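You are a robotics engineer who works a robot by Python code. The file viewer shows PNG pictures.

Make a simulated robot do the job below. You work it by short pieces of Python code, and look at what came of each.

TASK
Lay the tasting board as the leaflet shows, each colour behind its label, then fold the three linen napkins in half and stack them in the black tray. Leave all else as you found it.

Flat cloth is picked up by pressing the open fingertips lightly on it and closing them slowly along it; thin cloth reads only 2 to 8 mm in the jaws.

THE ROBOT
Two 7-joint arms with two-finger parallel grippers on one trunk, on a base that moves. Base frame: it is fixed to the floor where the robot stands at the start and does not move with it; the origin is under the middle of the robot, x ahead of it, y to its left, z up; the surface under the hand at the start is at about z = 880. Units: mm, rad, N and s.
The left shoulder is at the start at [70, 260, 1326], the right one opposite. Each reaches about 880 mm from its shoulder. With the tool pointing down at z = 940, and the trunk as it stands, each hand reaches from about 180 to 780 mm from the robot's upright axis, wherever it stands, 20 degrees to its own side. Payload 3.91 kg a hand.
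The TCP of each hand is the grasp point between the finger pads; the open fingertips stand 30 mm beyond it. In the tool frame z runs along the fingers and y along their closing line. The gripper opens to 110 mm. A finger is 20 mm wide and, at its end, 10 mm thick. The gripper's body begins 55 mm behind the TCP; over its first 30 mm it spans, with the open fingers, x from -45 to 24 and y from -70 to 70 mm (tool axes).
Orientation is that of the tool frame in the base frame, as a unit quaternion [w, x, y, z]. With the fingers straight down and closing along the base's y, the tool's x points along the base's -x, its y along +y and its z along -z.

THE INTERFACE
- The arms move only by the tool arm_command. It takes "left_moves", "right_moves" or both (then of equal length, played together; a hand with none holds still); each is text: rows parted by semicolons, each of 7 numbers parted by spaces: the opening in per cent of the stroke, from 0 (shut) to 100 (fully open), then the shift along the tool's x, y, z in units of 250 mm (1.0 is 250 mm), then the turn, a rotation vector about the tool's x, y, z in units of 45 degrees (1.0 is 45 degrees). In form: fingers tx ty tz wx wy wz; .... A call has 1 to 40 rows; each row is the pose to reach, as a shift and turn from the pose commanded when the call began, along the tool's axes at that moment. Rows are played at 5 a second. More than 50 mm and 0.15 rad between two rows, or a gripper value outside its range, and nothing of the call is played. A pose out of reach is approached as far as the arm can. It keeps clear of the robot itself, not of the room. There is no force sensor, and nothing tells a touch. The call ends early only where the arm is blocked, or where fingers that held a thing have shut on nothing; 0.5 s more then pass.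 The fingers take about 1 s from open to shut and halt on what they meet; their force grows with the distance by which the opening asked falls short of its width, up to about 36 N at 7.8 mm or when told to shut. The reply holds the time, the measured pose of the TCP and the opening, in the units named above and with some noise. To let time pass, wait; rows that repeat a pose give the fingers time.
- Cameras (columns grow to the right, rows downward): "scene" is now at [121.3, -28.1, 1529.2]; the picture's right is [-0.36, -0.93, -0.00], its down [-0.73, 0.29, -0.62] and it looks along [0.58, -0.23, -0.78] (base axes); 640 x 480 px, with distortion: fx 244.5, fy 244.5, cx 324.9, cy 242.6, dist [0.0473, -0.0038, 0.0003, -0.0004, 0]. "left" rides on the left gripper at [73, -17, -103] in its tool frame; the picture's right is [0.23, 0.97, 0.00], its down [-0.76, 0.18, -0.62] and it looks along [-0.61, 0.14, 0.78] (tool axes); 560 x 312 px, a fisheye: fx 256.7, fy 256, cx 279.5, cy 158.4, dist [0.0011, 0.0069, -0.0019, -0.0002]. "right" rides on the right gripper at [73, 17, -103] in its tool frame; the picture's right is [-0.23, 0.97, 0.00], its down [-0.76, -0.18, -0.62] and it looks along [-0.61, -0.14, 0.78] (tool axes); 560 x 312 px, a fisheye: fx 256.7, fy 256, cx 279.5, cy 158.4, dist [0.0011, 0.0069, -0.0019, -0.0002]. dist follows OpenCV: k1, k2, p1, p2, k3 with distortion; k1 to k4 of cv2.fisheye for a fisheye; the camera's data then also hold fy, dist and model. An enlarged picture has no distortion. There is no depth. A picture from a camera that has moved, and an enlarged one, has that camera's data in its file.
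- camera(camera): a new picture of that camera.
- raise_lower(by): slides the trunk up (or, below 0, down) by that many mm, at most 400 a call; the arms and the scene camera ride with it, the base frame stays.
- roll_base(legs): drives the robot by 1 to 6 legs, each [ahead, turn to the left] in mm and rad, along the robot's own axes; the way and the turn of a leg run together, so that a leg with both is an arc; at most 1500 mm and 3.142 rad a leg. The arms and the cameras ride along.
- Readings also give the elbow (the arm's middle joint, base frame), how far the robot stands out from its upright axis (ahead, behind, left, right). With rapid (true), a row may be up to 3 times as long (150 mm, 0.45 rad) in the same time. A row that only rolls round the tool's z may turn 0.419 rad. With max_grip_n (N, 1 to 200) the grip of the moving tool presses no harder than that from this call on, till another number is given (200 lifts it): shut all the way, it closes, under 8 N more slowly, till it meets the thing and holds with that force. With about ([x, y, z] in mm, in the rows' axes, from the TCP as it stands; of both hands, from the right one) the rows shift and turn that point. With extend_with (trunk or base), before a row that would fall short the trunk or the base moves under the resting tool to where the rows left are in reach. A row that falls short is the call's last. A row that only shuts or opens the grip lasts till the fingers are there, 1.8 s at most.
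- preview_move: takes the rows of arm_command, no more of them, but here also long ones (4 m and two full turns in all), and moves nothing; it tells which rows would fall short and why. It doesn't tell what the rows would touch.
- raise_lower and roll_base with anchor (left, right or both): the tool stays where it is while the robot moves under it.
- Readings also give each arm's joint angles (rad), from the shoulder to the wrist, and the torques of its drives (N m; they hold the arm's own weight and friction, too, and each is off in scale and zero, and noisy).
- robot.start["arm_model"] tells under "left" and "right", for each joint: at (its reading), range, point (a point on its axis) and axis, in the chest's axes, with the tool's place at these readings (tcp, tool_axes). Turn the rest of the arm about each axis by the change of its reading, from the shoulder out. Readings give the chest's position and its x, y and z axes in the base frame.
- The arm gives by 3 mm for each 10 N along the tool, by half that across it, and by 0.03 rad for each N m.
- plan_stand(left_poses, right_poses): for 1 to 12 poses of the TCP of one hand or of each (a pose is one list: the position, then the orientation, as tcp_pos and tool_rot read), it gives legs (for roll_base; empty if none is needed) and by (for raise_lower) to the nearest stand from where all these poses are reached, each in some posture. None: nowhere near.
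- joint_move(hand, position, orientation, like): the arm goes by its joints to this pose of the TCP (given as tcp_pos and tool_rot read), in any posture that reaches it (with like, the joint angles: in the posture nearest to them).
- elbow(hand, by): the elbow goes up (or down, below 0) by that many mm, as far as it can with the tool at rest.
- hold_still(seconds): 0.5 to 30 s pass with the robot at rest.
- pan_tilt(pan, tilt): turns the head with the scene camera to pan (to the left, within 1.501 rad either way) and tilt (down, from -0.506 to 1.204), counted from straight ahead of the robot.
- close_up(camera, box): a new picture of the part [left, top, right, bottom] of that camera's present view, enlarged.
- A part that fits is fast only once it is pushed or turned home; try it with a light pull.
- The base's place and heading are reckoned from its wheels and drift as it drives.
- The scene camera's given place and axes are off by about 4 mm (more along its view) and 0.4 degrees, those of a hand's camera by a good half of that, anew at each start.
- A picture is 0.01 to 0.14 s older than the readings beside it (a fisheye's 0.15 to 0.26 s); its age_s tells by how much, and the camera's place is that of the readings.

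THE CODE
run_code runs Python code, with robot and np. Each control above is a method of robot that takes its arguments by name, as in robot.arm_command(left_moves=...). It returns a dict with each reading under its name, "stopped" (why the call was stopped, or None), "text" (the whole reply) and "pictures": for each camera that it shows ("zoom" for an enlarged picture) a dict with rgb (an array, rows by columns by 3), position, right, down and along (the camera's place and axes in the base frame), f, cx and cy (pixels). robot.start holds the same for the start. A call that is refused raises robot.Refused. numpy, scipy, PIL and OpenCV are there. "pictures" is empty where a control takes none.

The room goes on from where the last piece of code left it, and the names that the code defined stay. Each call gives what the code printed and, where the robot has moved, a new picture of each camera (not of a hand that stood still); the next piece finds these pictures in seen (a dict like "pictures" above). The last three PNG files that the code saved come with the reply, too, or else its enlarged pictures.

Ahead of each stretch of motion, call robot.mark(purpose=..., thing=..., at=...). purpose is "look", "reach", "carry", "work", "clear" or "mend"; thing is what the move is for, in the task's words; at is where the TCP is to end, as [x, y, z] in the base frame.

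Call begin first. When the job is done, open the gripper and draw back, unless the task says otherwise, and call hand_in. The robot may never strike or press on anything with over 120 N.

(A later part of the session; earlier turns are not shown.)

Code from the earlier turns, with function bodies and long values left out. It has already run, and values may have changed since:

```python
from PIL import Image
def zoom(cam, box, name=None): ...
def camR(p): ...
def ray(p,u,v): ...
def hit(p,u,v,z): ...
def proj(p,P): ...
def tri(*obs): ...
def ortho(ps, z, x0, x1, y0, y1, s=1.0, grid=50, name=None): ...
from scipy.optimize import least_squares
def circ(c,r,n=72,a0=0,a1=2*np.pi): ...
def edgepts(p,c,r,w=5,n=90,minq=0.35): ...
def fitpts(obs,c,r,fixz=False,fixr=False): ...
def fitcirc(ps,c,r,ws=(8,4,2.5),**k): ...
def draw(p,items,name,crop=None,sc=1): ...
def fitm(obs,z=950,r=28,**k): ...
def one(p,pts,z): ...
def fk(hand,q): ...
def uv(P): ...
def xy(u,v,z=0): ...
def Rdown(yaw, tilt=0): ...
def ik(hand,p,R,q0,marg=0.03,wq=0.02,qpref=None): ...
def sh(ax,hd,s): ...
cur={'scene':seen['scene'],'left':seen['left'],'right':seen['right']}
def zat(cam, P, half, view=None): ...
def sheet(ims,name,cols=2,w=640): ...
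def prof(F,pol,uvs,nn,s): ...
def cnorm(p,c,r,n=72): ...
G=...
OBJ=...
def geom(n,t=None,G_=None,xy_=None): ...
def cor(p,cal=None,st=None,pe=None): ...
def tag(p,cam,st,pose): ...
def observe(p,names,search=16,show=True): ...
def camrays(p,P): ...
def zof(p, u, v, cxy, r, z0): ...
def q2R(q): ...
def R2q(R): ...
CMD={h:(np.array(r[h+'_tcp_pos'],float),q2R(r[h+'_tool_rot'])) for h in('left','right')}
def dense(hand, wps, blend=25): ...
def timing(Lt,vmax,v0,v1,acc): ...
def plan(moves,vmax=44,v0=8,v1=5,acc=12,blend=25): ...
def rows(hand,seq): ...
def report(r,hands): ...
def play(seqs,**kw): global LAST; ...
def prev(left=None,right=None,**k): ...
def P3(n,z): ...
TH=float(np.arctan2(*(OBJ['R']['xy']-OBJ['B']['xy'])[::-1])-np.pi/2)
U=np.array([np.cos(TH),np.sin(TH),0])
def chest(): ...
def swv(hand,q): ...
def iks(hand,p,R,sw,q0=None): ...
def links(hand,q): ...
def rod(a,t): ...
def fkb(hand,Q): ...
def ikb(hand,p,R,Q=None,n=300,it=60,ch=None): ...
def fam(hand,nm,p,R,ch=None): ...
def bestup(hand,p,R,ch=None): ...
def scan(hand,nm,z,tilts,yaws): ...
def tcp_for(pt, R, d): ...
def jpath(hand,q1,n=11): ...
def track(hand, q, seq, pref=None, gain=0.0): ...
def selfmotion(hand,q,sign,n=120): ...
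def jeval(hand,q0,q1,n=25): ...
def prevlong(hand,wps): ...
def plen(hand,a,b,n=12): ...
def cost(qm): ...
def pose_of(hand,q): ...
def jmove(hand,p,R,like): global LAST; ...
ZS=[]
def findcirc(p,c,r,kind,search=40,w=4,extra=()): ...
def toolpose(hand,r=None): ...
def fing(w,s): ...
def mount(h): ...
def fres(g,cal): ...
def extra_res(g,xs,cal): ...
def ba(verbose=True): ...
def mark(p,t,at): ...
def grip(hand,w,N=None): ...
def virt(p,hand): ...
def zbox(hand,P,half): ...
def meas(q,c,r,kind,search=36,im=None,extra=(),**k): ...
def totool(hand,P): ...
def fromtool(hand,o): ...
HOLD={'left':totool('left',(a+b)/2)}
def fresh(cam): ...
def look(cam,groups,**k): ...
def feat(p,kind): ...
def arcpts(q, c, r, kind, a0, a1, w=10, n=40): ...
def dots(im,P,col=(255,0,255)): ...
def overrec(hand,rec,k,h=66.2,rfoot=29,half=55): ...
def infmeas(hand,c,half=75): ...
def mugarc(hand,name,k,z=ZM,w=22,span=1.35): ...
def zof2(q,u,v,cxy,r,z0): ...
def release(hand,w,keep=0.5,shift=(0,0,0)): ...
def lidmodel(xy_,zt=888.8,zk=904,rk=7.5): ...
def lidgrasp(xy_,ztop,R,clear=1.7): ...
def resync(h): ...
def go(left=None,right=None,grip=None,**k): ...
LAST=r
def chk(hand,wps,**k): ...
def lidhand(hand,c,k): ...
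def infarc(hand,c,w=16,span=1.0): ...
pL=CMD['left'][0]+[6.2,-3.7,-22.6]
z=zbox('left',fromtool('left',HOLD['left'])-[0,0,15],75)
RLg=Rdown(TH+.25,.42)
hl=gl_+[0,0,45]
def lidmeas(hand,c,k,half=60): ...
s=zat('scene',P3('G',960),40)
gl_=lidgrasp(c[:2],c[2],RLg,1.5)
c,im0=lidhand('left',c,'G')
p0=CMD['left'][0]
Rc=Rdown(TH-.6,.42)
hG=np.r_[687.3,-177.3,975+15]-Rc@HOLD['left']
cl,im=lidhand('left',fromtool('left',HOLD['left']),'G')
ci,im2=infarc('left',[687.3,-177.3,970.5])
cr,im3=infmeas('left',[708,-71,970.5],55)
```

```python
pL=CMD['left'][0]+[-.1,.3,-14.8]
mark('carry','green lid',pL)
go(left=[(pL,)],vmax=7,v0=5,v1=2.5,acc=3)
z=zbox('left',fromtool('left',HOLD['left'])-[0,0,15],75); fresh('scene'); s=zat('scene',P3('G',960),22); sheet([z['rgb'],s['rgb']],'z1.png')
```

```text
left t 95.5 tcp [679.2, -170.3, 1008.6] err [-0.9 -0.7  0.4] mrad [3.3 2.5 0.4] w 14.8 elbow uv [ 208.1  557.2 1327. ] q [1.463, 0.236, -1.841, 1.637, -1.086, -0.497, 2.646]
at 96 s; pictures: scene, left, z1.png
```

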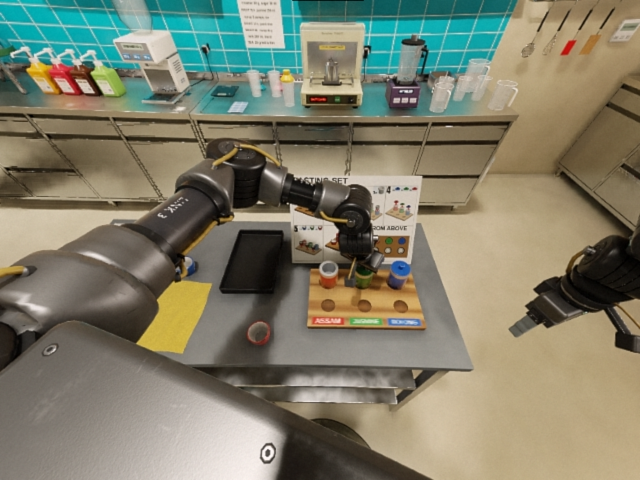

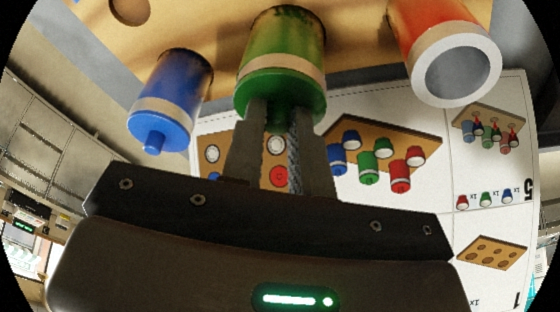

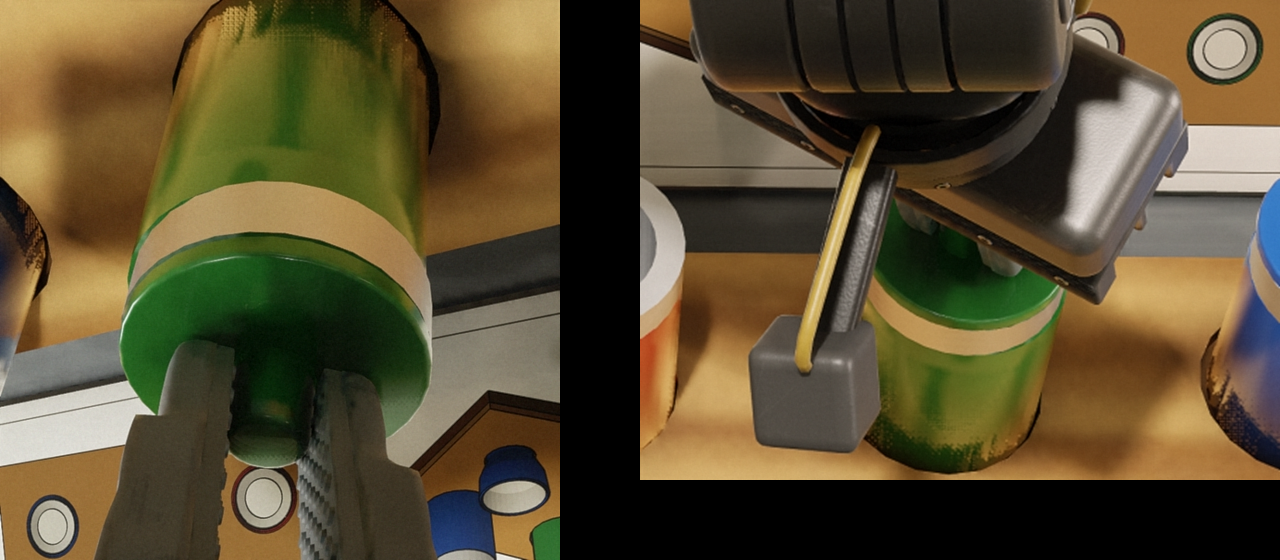

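```python
mark('clear','green lid',CMD['left'][0]+[0,0,40])
release('left',36,keep=.8)
p0=CMD['left'][0]; RLr=Rdown(TH+.4,.52)
gl_=lidgrasp(OBJ['rl']['xy']+[0,3],890,RLr); hl=gl_+[0,0,45]
mark('reach','red lid',hl)
go(left=[(p0+[0,0,42],),(xy(280,540,1040),Rdown(TH-.25,.45)),(hl+[0,0,22],RLr),(hl,)],blend=35)
c,im=lidmeas('left',np.r_[OBJ['rl']['xy']+[0,3],890],'R'); fresh('scene'); s=zat('scene',P3('G',960),40); sheet([im,s['rgb']],'z1.png')
```

```text
left t 96.8 tcp [679.4, -169.9, 1008.6] err [-0.7 -0.3  0.4] mrad [ 1.4  2.9 -0.8] w 35.8 elbow uv [ 207.9  558.2 1327. ] q [1.463, 0.237, -1.841, 1.639, -1.087, -0.499, 2.646]
left t 101.5 tcp [1016.0, 439.9, 967.0] err [ 0.1 -0.4 -0.3] mrad [ 0.6 -0.1 -6.6] w 35.8 elbow uv [ 119.4  869.6 1308. ] q [1.265, 1.101, -1.885, 0.845, -0.592, -0.031, 2.194]
lid [1026.5  442.4  893.6] 0.15 fixed z [1030.9  443.9] guess [1028.1  442.6  890. ]
at 102 s; pictures: scene, left, z1.png
```

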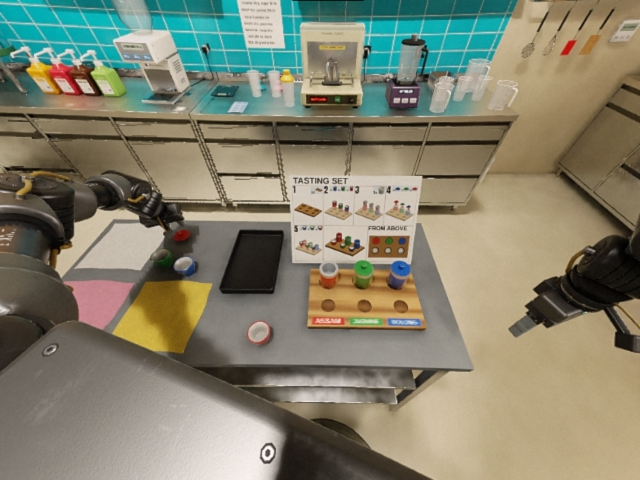

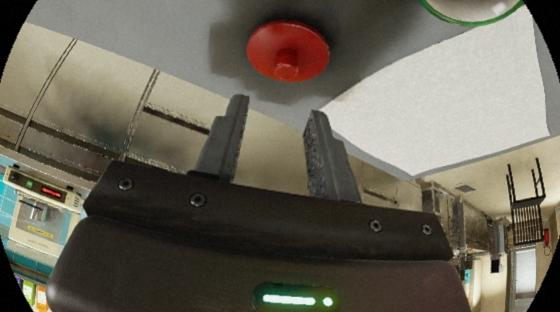

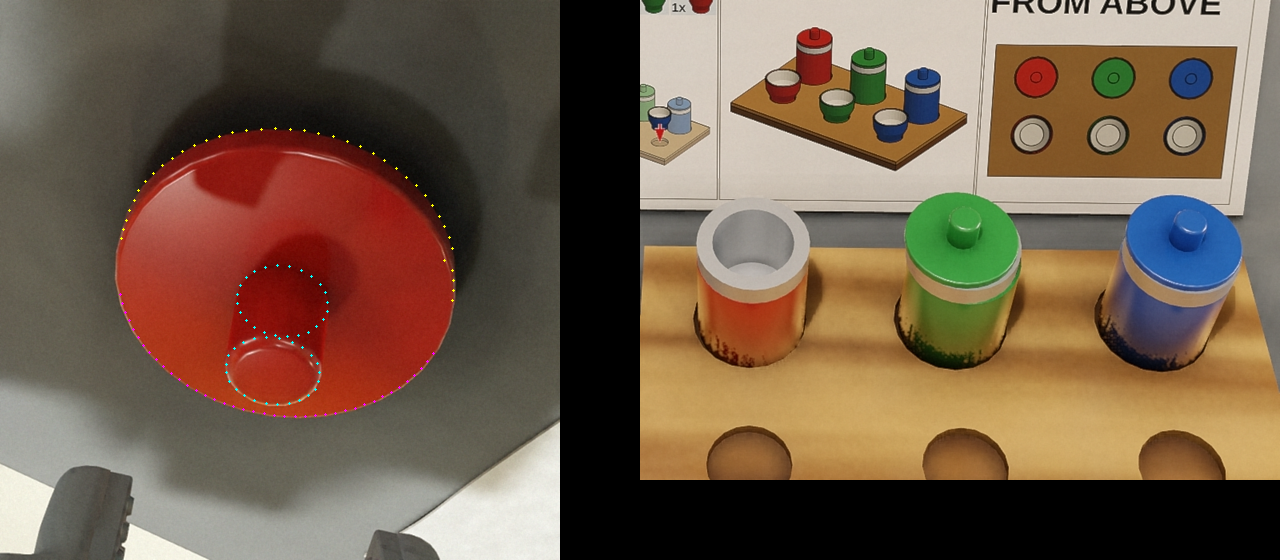

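```python
c=np.array([1028.1,443.,892.3])
gl_=lidgrasp(c[:2],c[2],RLr,1.2)
mark('reach','red lid',gl_)
go(left=[(gl_,None,34)],vmax=22)
grip('left',0,12)
assert 12<LAST['left_width']<18
c,im0=lidhand('left',c,'R'); HOLD['left']=totool('left',c); print(HOLD['left'])
p0=CMD['left'][0]; Rc=Rdown(TH-.55,.52)
hR=np.r_[708.9,-71.2,976+14]-Rc@HOLD['left']
mark('carry','red lid',hR)
go(left=[(p0+[0,0,60],),(xy(275,570,1025),Rdown(TH-.3,.52)),(hR+[0,0,12],Rc),(hR,)],blend=35)
cl,im=lidhand('left',fromtool('left',HOLD['left']),'R')
ci,im2=infarc('left',[708.9,-71.2,971.3])
sheet([im0,im,im2],'z1.png',cols=3)
```

```text
left t 102.6 tcp [1015.6, 440.0, 923.8] err [-0.2 -0.6 -0.3] mrad [ 0.8 -2.  -6.7] w 35.8 elbow uv [ 127.1  847.7 1274. ] q [1.136, 1.016, -1.864, 0.691, -0.504, 0.035, 2.203]
left t 105.4 tcp [1016.8, 439.3, 923.8] err [ 1.  -1.3 -0.3] mrad [ 0.1 -0.2 -4.7] w 14.8 elbow uv [ 128.5  846.  1273. ] q [1.138, 1.009, -1.862, 0.681, -0.508, 0.038, 2.201]
lid in hand [1030.1  443.5  889.2] 0.16 guess [1028.1  443.   892.3]
[ 4.7  0.1 37.5]
left t 109.9 tcp [698.2, -61.5, 1024.7] err [-0.1 -0.2 -0.2] mrad [0.6 1.6 1.7] w 14.8 elbow uv [ 211.9  669.4 1336. ] q [1.484, 0.532, -1.881, 2.002, -1.063, -0.698, 2.714]
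lid in hand [709.6 -71.9 989.1] 0.1 guess [708.9 -71.2 990. ]
collar top [708.6 -72.1 971.3] 0.03 lower [708.6 -72.1 959.6] 0.03 guess [708.9 -71.2 971.3]
at 110 s; pictures: scene, left, z1.png
```

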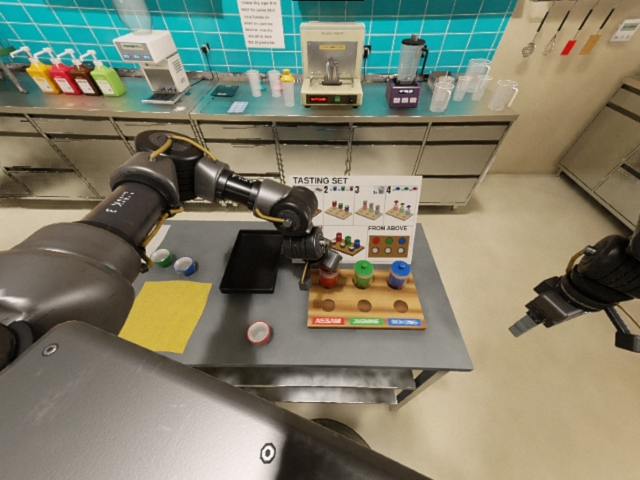

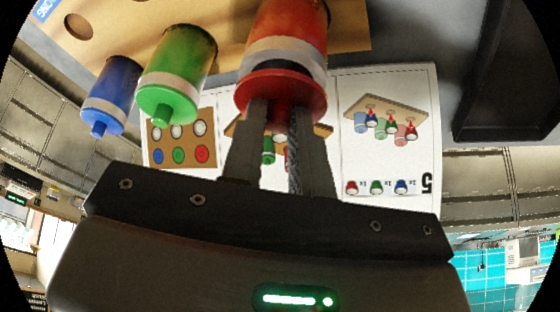

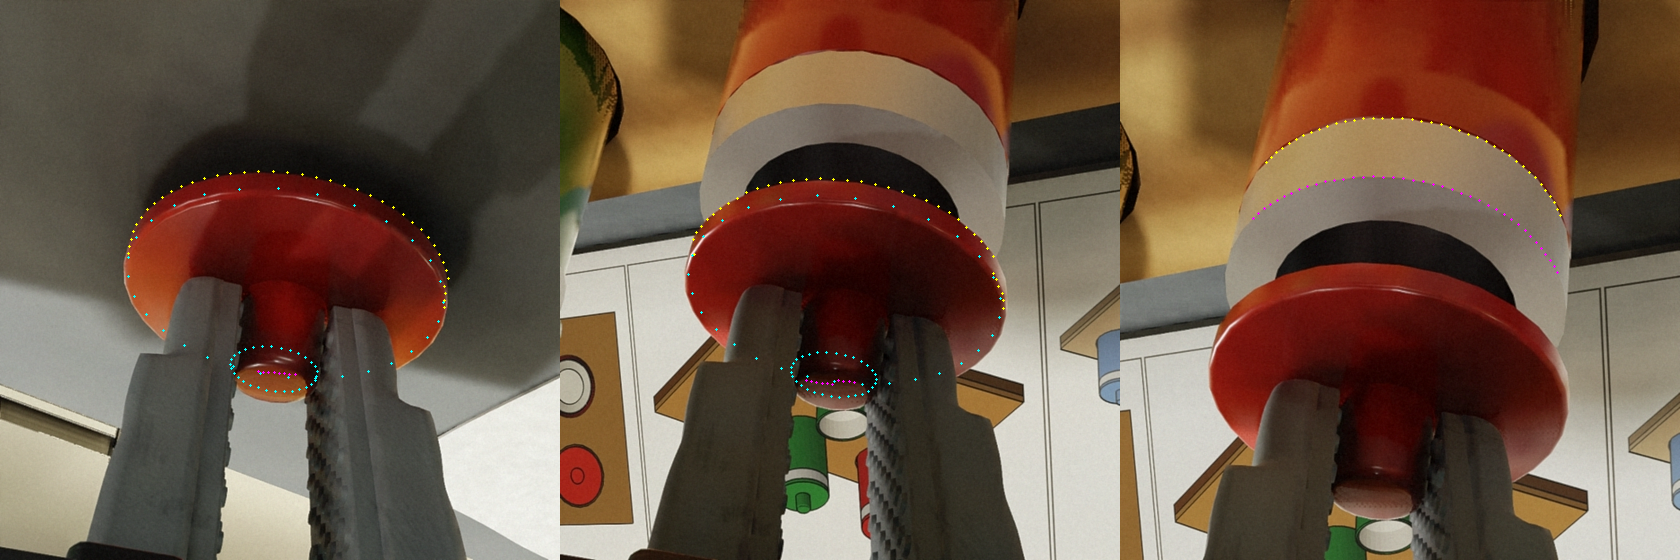

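```python
H0=RLr.T@(np.array([1028.1,443.,892.3])-p0); c=fromtool('left',H0); print(H0,c)
q=zbox('left',c,60); im=q['rgb'].copy()
Pn=arcpts(q,c-[0,0,4],28.9,'outR',-1.3,1.3,w=7); Ps=np.r_[arcpts(q,c-[0,0,.5],28.9,'any',1.4,1.85,w=6,n=10),arcpts(q,c-[0,0,.5],28.9,'any',-1.85,-1.4,w=6,n=10)]
dots(im,Pn,(255,255,0)); dots(im,Ps)
for cc,r in((c+[0,0,15],7.5),(c,28.7)): dots(im,proj(q,circ(cc,r,30)),(0,255,255))
Dn=np.array([ray(q,*u)[1] for u in Pn]); Ds=np.array([ray(q,*u)[1] for u in Ps])
def res(x):
    o=[]
    for D,dz,r in((Ds,-.5,28.9),(Dn,-3.6,28.9)):
        H=q['position']+D*((x[2]+dz-q['position'][2])/D[:,2])[:,None]; o.append(np.hypot(H[:,0]-x[0],H[:,1]-x[1])-r)
    return np.concatenate(o)
print(least_squares(res,c,loss='cauchy',f_scale=.3).x)
for z in(970,971.3,973):
    qq=zbox('left',[708.6,-72.1,971.3],65); Pt=arcpts(qq,np.array([708.6,-72.1,971.3]),29.1,'any',-1.5,1.5,w=4); Pi=arcpts(qq,np.array([708.6,-72.1,971.3]),20.9,'any',-1.0,1.0,w=6)
    print(z,fitpts([(qq,Pt)],np.r_[708.6,-72.1,z],29.1,fixz=True),fitpts([(qq,Pi)],np.r_[708.6,-72.1,z],20.9,fixz=True))
Image.fromarray(im).save('z1.png')
```

```text
[ 4.9  0.  33.8] [707.3 -69.9 993.1]
[707.4 -69.9 992.4]
970 (array([709.9, -73.1, 970. ]), np.float64(29.48086772393749), 0.02353142727537616) (array([709.8, -73.1, 970. ]), np.float64(21.065818946900507), 0.0050993080686065895)
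971.3 (array([708.7, -72.1, 971.3]), np.float64(29.1353577802356), 0.018526910784117945) (array([708.5, -72.1, 971.3]), np.float64(20.824771130479643), 0.005854765079474689)
973 (array([707. , -70.9, 973. ]), np.float64(28.692106302560987), 0.028175413177464748) (array([706.9, -70.8, 973. ]), np.float64(20.498239092478727), 0.005762982504807113)
at 110 s; pictures: z1.png
```

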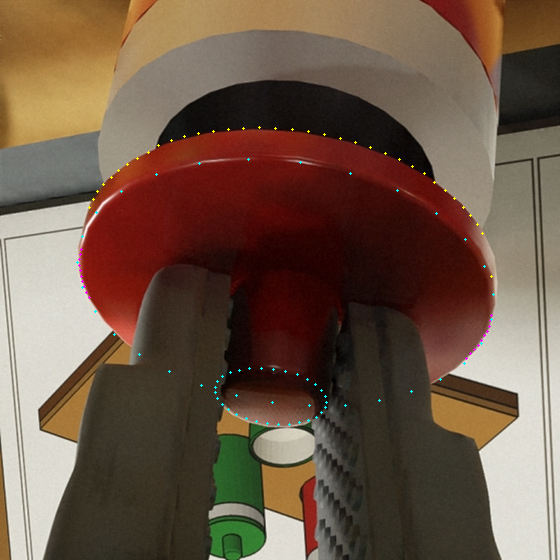

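```python
HOLD['left']=H0
pL=CMD['left'][0]+[1.2,-2.0,-17.8]
mark('carry','red lid',pL)
go(left=[(pL+[0,0,12],),(pL,)],vmax=7,v0=5,v1=2.5,acc=3,blend=3)
z=zbox('left',fromtool('left',HOLD['left'])-[0,0,15],75); fresh('scene'); s=zat('scene',P3('R',960),22); sheet([z['rgb'],s['rgb']],'z1.png')
```

```text
left t 110.9 tcp [699.1, -63.7, 1008.2] err [-0.4 -0.4  1.1] mrad [0.6 1.6 1.7] w 14.8 elbow uv [ 210.7  670.2 1323. ] q [1.443, 0.531, -1.885, 1.965, -1.019, -0.719, 2.66]
at 111 s; pictures: scene, left, z1.png
```

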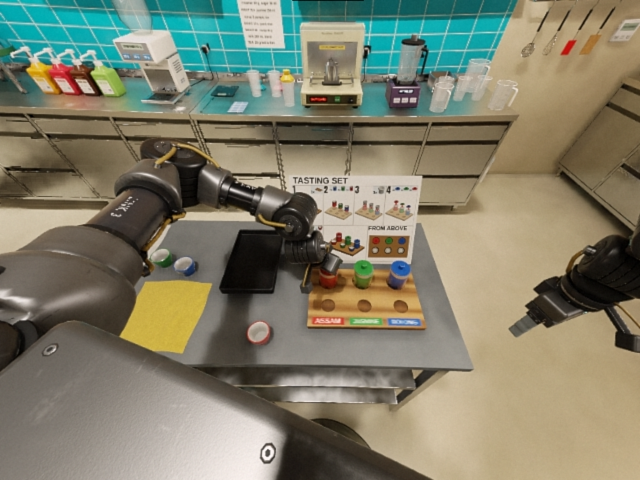

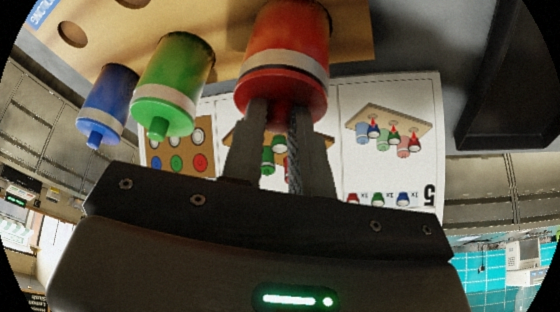

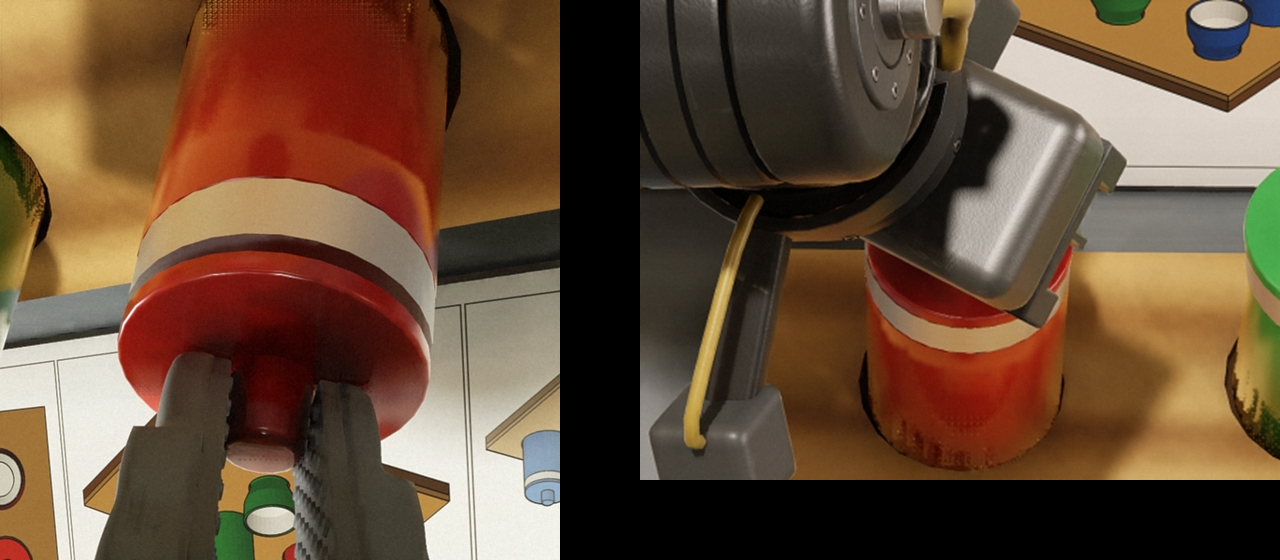

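```python
fresh('right'); v=cur['right']; u=proj(v,P3('R',970))[0]; print(u)
a=zoom('right',[int(u[0]-22),int(u[1]-22),int(u[0]+22),int(u[1]+22)])
b=zoom('left',[215,40,345,150]); s=zat('scene',P3('R',970),13)
sheet([a['rgb'],b['rgb'],s['rgb']],'z1.png',cols=3); print(LAST['left_joint torques'])
```

```text
[483.9 221.2]
[18.55, -0.38, 8.76, 0.59, 0.42, -0.63, 0.44]
at 111 s; pictures: z1.png
```

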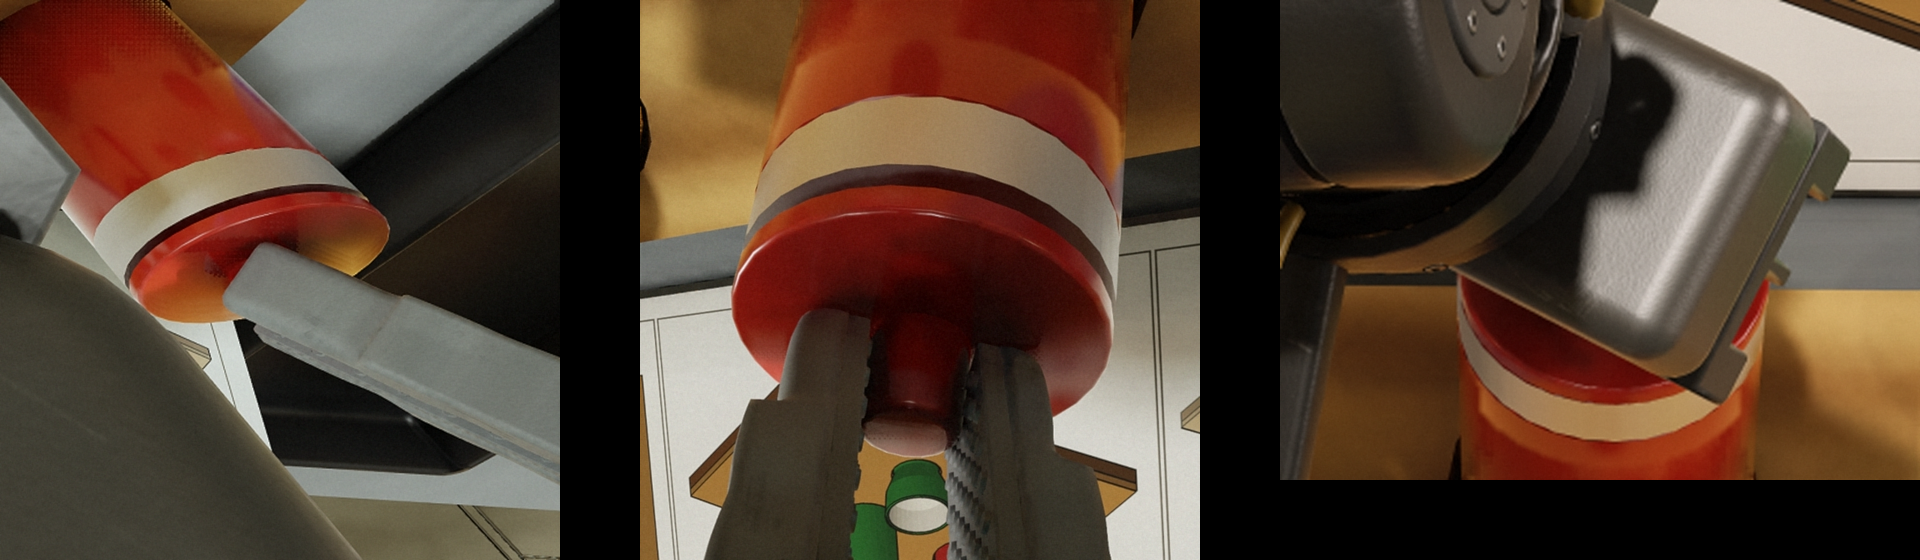

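```python
pL=CMD['left'][0]+[0,0,-2.6]
mark('carry','red lid',pL)
play({'left':[(pL,CMD['left'][1],0)]})
a=zoom('right',[int(u[0]-22),int(u[1]-22),int(u[0]+22),int(u[1]+22)]); b=zoom('left',[215,40,345,150])
sheet([a['rgb'],b['rgb']],'z1.png',cols=3); print(LAST['left_joint torques'])
```

```text
left t 111.4 tcp [698.8, -63.6, 1008.1] err [-0.7 -0.3  3.6] mrad [-2.  -3.6  4.1] w 14.8 elbow uv [ 210.7  670.2 1322. ] q [1.44, 0.531, -1.885, 1.965, -1.016, -0.726, 2.656]
[16.2, -0.56, 7.25, 0.14, 0.35, -0.05, 0.36]
at 111 s; pictures: scene, z1.png
```

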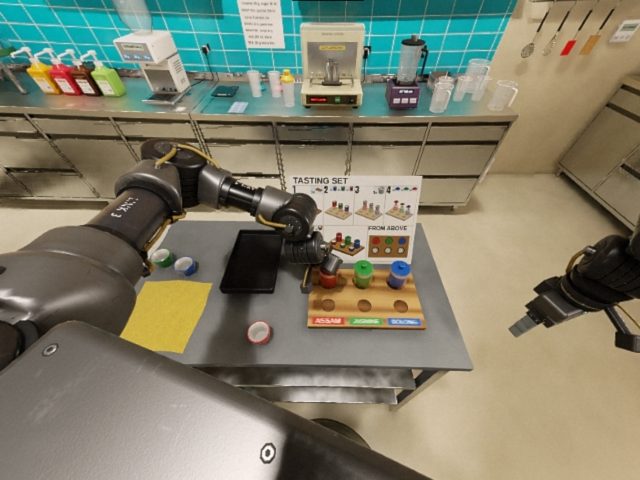

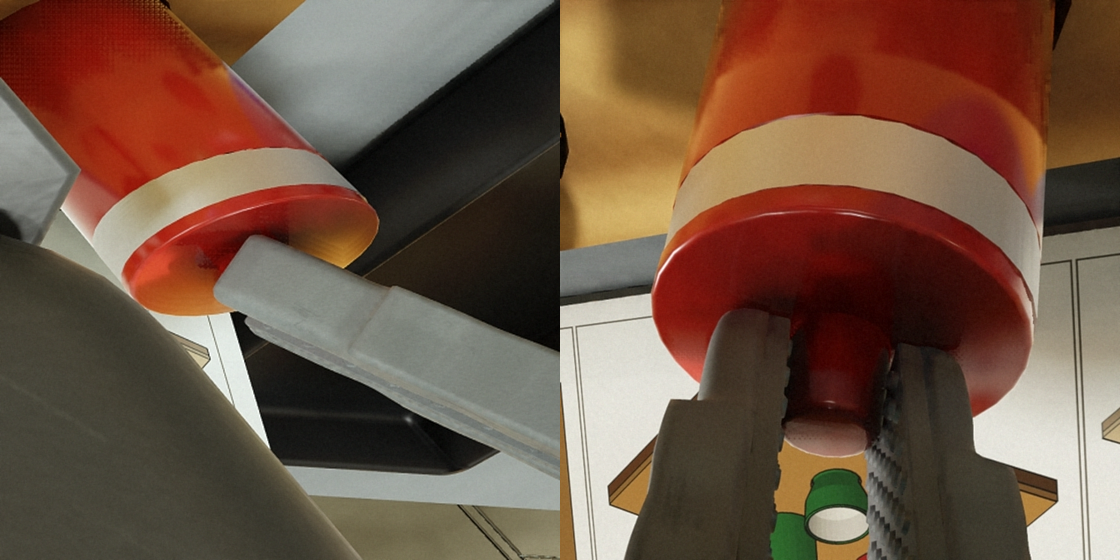

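```python
mark('clear','red lid',CMD['left'][0]+[0,0,40])
release('left',36,keep=.5)
p0=CMD['left'][0]; RLc=Rdown(TH+.35,.15)
def cupgrasp(c,R,depth=15): return tcp_for(np.array(c)-[0,0,0],R,29.8-depth)
gc_=cupgrasp(np.r_[OBJ['bc']['xy']+[1,2],925.5],RLc); hc=gc_+[0,0,55]
mark('reach','blue cup',hc)
go(left=[(p0+[0,0,38],),(xy(265,560,1035),Rdown(TH-.2,.35),55),(hc+[0,0,14],RLc,80),(hc,)],blend=35,v1=3)
def cupmeas(hand,c,k,half=60):
    q=zbox(hand,c,half); im=q['rgb'].copy(); a,b=meas(q,c,G['r_cup'],'in'+k,im=im); return a,b,im
a,b,im=cupmeas('left',np.r_[OBJ['bc']['xy']+[1,2],925.5],'B'); fresh('scene'); s=zat('scene',P3('G',960),40)
c1=tag(zat('scene',P3('rc',900),20),'scene',1,'s16')
sheet([im,s['rgb'],draw(cor(c1),[(P3('rc',924.2),29.8),(P3('rc',879),20),(P3('rc',887),20)],None),draw(cor(R1z:=[p for p in ZS if p['pose']=='r14'][2]),[(P3('rc',924.2),29.8),(P3('rc',879),20),(P3('rc',887),20)],None,crop=(0,60,260,260),sc=2.2)],'z1.png')
```

```text
left t 112.2 tcp [699.0, -63.6, 1008.1] err [-0.5 -0.3  0.5] mrad [-3.4 -2.1 -5.7] w 35.8 elbow uv [ 210.5  671.2 1322. ] q [1.44, 0.534, -1.883, 1.969, -1.012, -0.726, 2.644]
left t 115.6 tcp [851.7, 390.0, 994.8] err [ 0.6 -0.7 -0.3] mrad [ 1.2  3.6 -0.7] w 78.7 elbow uv [  64.   928.4 1356. ] q [1.48, 1.34, -1.908, 1.501, -1.049, -0.103, 2.417]
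  n 60 free z [854.  391.6 922.3] 0.06 fixed z [852.  391.4 925.5] 0.3 guess [853.3 391.  925.5]
at 116 s; pictures: scene, left, z1.png
```

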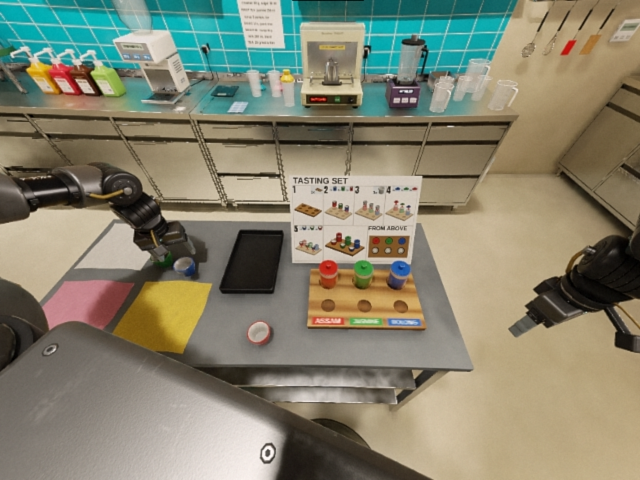

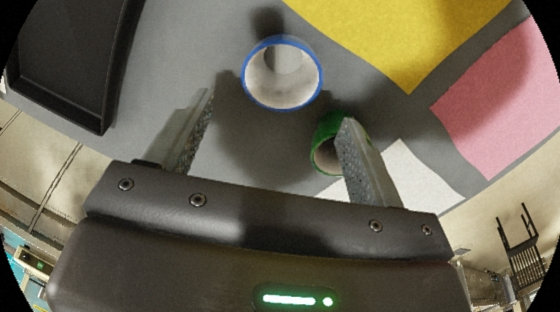

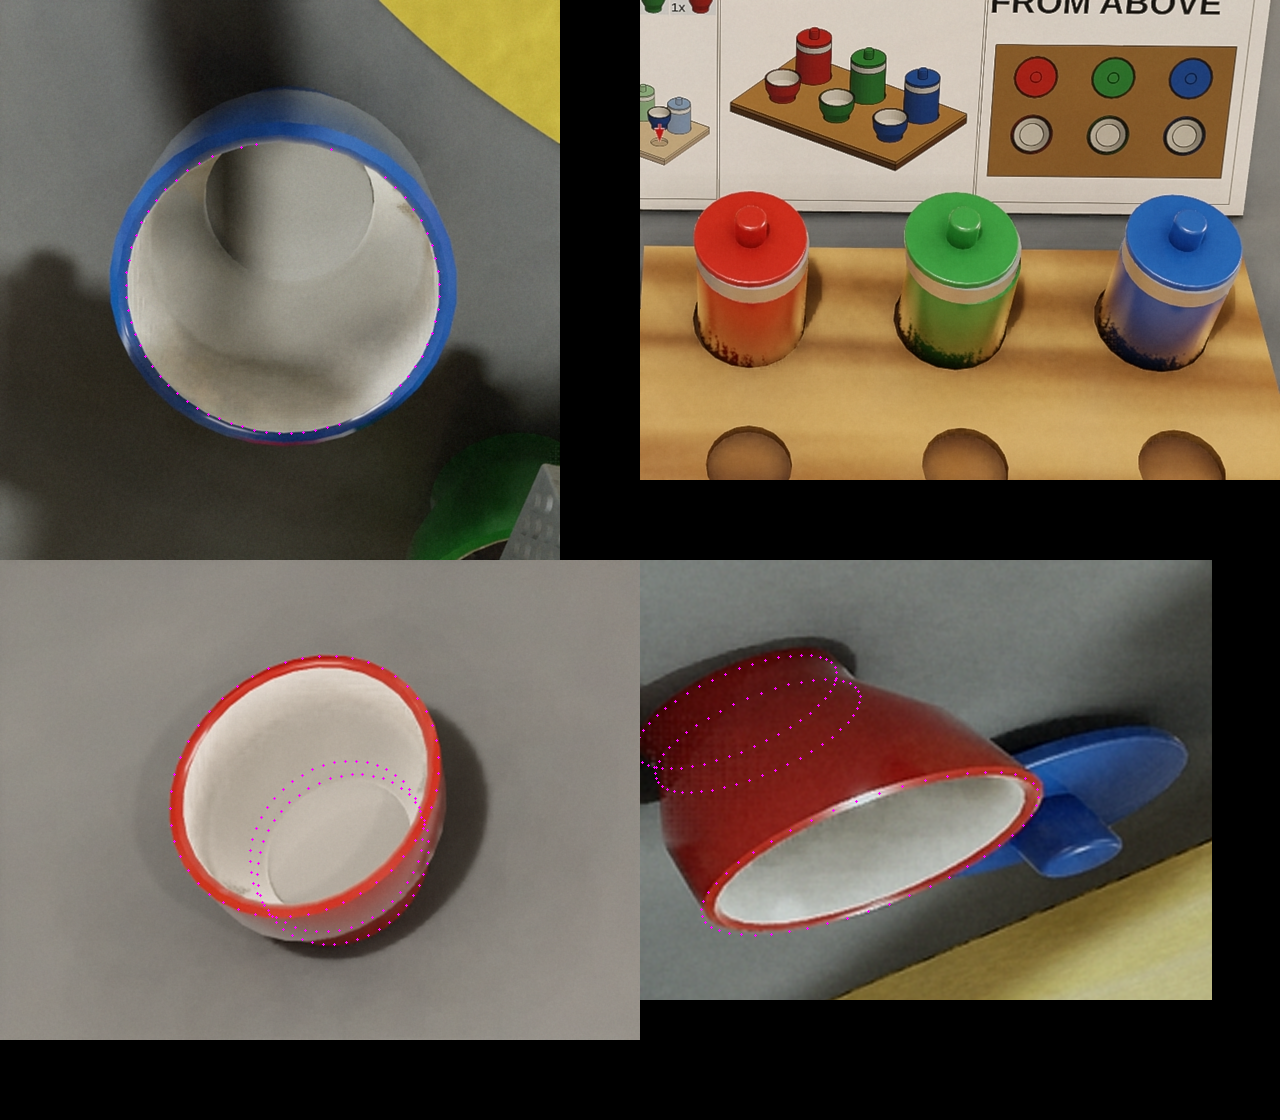

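```python
gc_=cupgrasp([852.8,391.5,924.5],RLc)
mark('reach','blue cup',gc_)
go(left=[(gc_,None,77)],vmax=24)
grip('left',0,12)
def cuphand(hand,c,k):
    c=np.array(c,float); q=zbox(hand,c,80); im=q['rgb'].copy(); P=findcirc(q,c,27,'in'+k,24); dots(im,P)
    f=fitpts([(q,P)],c,27,fixz=True); Po=arcpts(q,f[0],29.6,'out'+k,np.pi-1.2,np.pi+1.2,w=8); dots(im,Po,(255,255,0))
    print('cup',f,'free',fitpts([(q,P)],c,G['r_cup'],fixr=True),'outer',fitpts([(q,Po)],f[0],29.6,fixz=True)); return f[0],f[1],im,q,P
c,rr_,im,q,P=cuphand('left',[852.8,391.5,924.5],'B'); Image.fromarray(im).save('z1.png')
```

```text
left t 116.8 tcp [851.6, 390.6, 938.9] err [ 1.  -0.6 -0.2] mrad [ 1.2  3.6 -0.7] w 78.7 elbow uv [  80.5  913.5 1337. ] q [1.386, 1.271, -2.009, 1.417, -0.859, -0.079, 2.423]
left t 118.8 tcp [851.0, 391.0, 939.5] err [ 0.4 -0.2  0.4] mrad [-0.8  3.5 -0.9] w 58.2 elbow uv [  79.3  914.3 1337. ] q [1.384, 1.274, -2.005, 1.419, -0.86, -0.079, 2.423]
cup (array([853.3, 391.8, 924.5]), np.float64(27.301480453706304), 0.07295594921015791) free (array([853.4, 391.9, 924.4]), np.float64(27.334346013173747), 0.0735676885740073) outer (array([853.8, 391.6, 924.5]), np.float64(29.609294559534987), 0.11742409242695295)
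at 119 s; pictures: scene, left, z1.png
```

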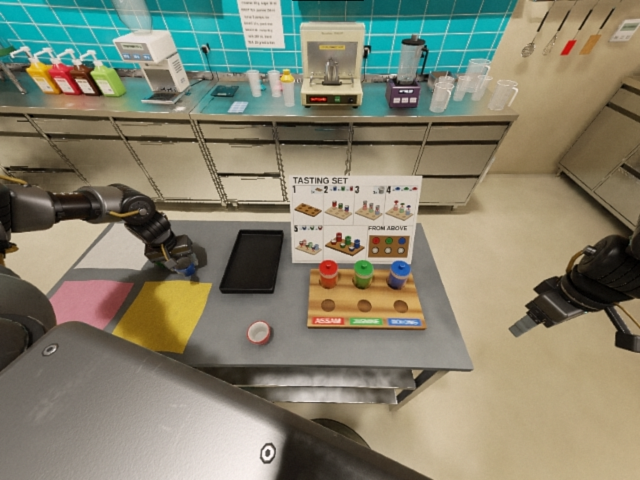

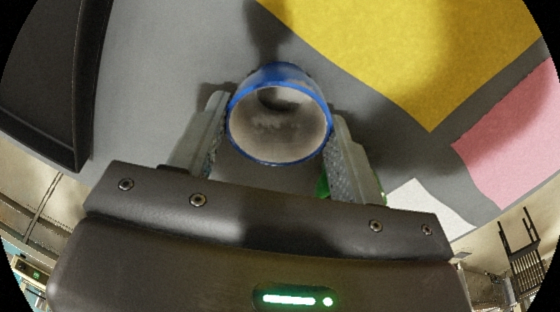

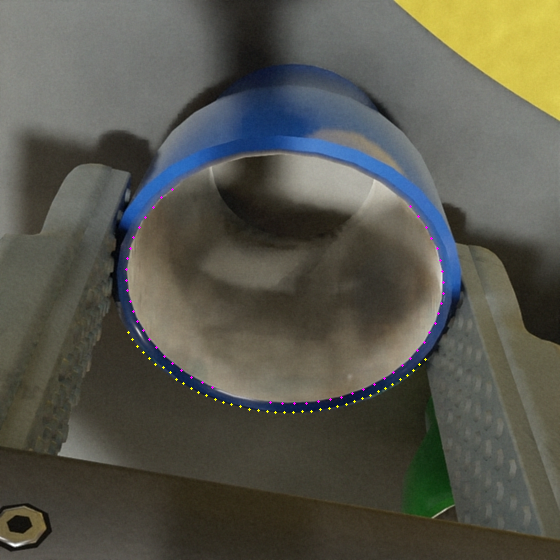

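```python
def footmeas(hand,c):
    q=zbox(hand,np.array(c)-[0,0,45],55); return q
HOLD['left']=totool('left',c); Q0=zoom('left',[225,20,335,130]); Q0=virt(Q0,'left')
Pf0=arcpts(Q0,c-[0,0,45.2],20,'outB',-.9,.9,w=14); print('foot at pick',fitpts([(Q0,Pf0)],c-[0,0,45.2],20,fixz=True,fixr=True),c); im0=Q0['rgb'].copy(); dots(im0,Pf0)
p0=CMD['left'][0]; Rc=Rdown(TH-.55,.15)
hb_=np.r_[OBJ['b']['xy']+[3.5,-.8],924.5+12.5+18]-Rc@HOLD['left']
mark('carry','blue cup',hb_)
go(left=[(p0+[0,0,55],),(xy(158,520,1000),Rdown(TH-.4,.15)),(hb_+[0,0,22]-5*U,Rc),(hb_,)],blend=30,v1=3)
def cupover(hand,rec,k,nb=None,off=(3.5,-.8)):
    c=fromtool(hand,HOLD[hand]); c2,r2,im,q,P=cuphand(hand,c,k)
    Q=virt(zoom(hand,[225,20,335,130]),hand); im2=Q['rgb'].copy()
    Pf=arcpts(Q,c2-[0,0,45.2],20,'out'+k,-.9,.9,w=12); dots(im2,Pf); ff=fitpts([(Q,Pf)],c2-[0,0,45.2],20,fixz=True,fixr=True); print('foot',ff)
    g=np.r_[OBJ[rec]['xy']+off,898.3]; Pr=arcpts(Q,g,21.65,'rec',-1.2,1.2,w=18); dots(im2,Pr,(0,255,255)); fr=fitpts([(Q,Pr)],g,21.65,fixz=True,fixr=True); print('recess',fr,'free r',fitpts([(Q,Pr)],g,21.65,fixz=True),'global',OBJ[rec]['xy'])
    if nb:
        print('neighbour',OBJ[nb]['xy']); meas(zbox(hand,P3(nb,898),45),np.r_[OBJ[nb]['xy']+off,898.3],G['r_srec'],'rec')
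    return c2,ff[0],fr[0],[im,im2]
c2,ff,fr,ims=cupover('left','b','B','g'); sheet([im0]+ims,'z1.png',cols=3)
```

```text
foot at pick (array([853. , 391.8, 879.3]), 20, 0.025587294453071507) [853.3 391.8 924.5]
left t 123.6 tcp [575.7, -266.7, 969.6] err [-1.1  0.2 -0. ] mrad [ 4.1  6.  -1.7] w 58.2 elbow uv [ 138.   405.4 1301. ] q [1.386, -0.208, -1.833, 1.098, -1.225, -0.188, 2.669]
cup (array([ 578.9, -268.5,  955. ]), np.float64(27.32511757506405), 0.11064880264174981) free (array([ 578.9, -268.5,  955. ]), np.float64(27.334346013173747), 0.11157526767149761) outer (array([ 579.1, -268.1,  955. ]), np.float64(29.94980613429434), 0.1351673421217523)
foot (array([ 578.5, -268.3,  909.8]), 20, 0.04986804421041313)
recess (array([ 579.9, -267.4,  898.3]), 21.65, 0.10952460828747768) free r (array([ 579.3, -267.1,  898.3]), np.float64(21.079942059484928), 0.055649932619067144) global [ 575.5 -267.8]
neighbour [ 598.4 -160. ]
  n 70 free z [ 602.9 -161.2  895.2] 0.1 fixed z [ 601.  -162.5  898.3] 0.34 guess [ 601.9 -160.8  898.3]
at 124 s; pictures: scene, left, z1.png
```

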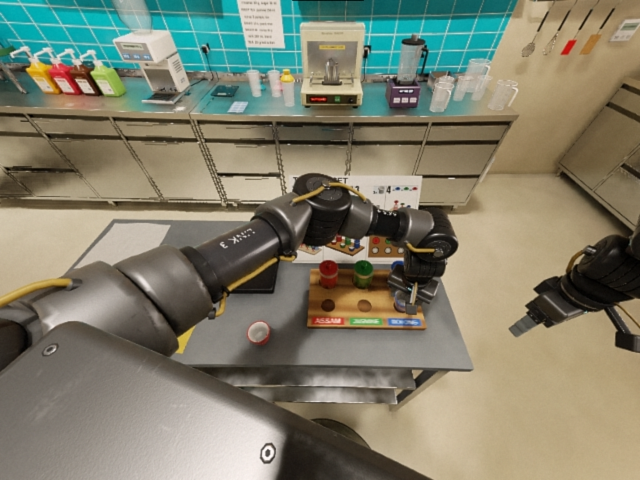

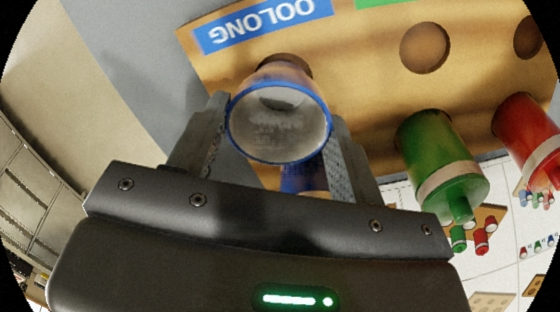

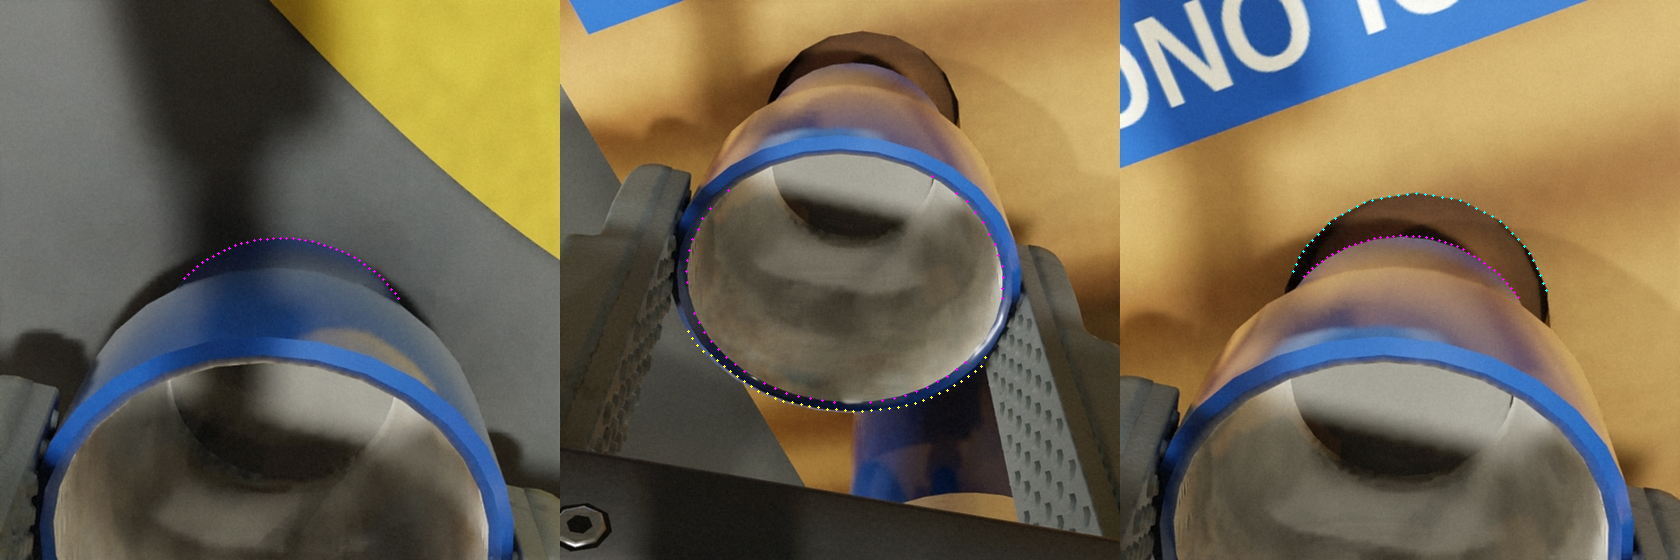

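```python
def settle():
    global LAST
    LAST=robot.hold_still(seconds=0.5)
settle(); report(LAST,['left'])
c2,ff,fr,ims=cupover('left','b','B','g'); sheet(ims,'z1.png',cols=3)
```

```text
left t 124.1 tcp [575.6, -266.8, 969.9] err [-1.2  0.1  0.3] mrad [ 1.5  4.9 -1.7] w 58.2 elbow uv [ 138.   405.4 1301. ] q [1.388, -0.208, -1.833, 1.101, -1.223, -0.19, 2.67]
cup (array([ 578.9, -268.5,  955. ]), np.float64(27.320661638875062), 0.0882561944957363) free (array([ 578.9, -268.6,  954.9]), np.float64(27.334346013173747), 0.08754800806486607) outer (array([ 578.5, -267.9,  955. ]), np.float64(30.55621264173877), 0.22580323988116824)
foot (array([ 578.5, -268.3,  909.8]), 20, 0.05469759336995672)
recess (array([ 580.8, -268.7,  898.3]), 21.65, 0.054922027811546315) free r (array([ 580.6, -268.6,  898.3]), np.float64(21.514682136738195), 0.055376781905252415) global [ 575.5 -267.8]
neighbour [ 598.4 -160. ]
  n 70 free z [ 602.5 -161.7  898.9] 0.09 fixed z [ 602.8 -161.5  898.3] 0.08 guess [ 601.9 -160.8  898.3]
at 124 s; pictures: scene, z1.png
```

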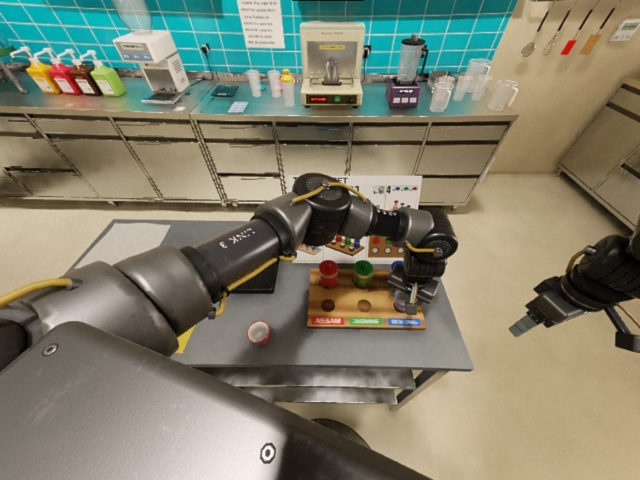

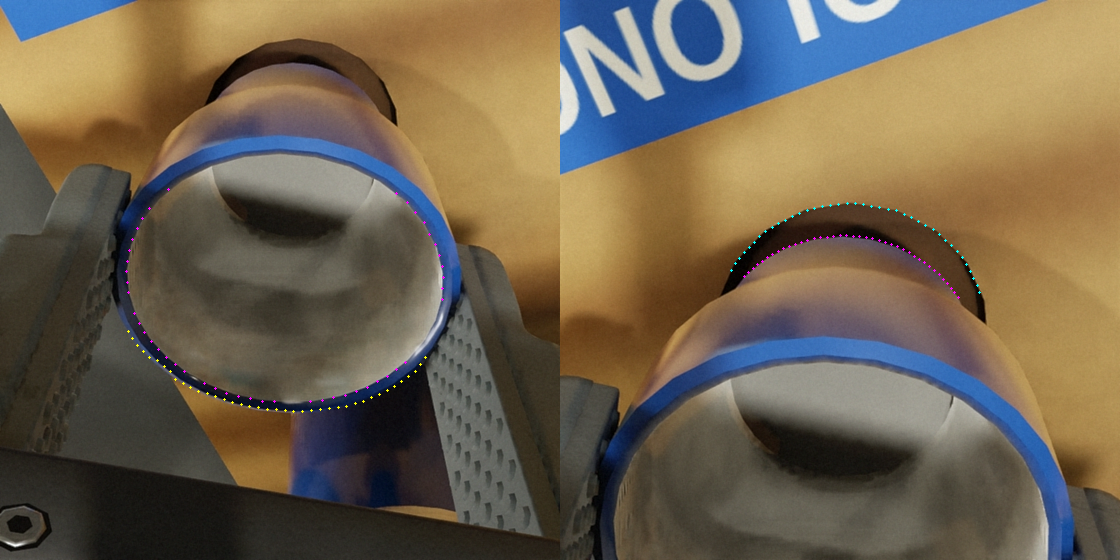

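```python
pC=CMD['left'][0]+[1.9,-.2,-19.3]
mark('carry','blue cup',pC)
go(left=[(pC+[0,0,13],),(pC,)],vmax=7,v0=5,v1=2.5,acc=3,blend=3)
print('rise',LAST['left_tcp_pos'][2]-939.5)
fresh('right'); u=proj(cur['right'],P3('b',910))[0]; a=zoom('right',[int(u[0]-25),int(u[1]-25),int(u[0]+25),int(u[1]+25)]); b=zoom('left',[215,20,345,150]); fresh('scene'); s=zat('scene',P3('b',910),20)
sheet([a['rgb'],b['rgb'],s['rgb']],'z1.png',cols=3)
```

```text
left t 125.3 tcp [577.5, -267.0, 951.6] err [-1.2  0.1  1.3] mrad [ 3.4  4.2 -1.6] w 58.2 elbow uv [ 133.3  403.4 1289. ] q [1.353, -0.216, -1.852, 1.049, -1.192, -0.195, 2.632]
rise 12.100000000000023
at 125 s; pictures: scene, left, z1.png
```

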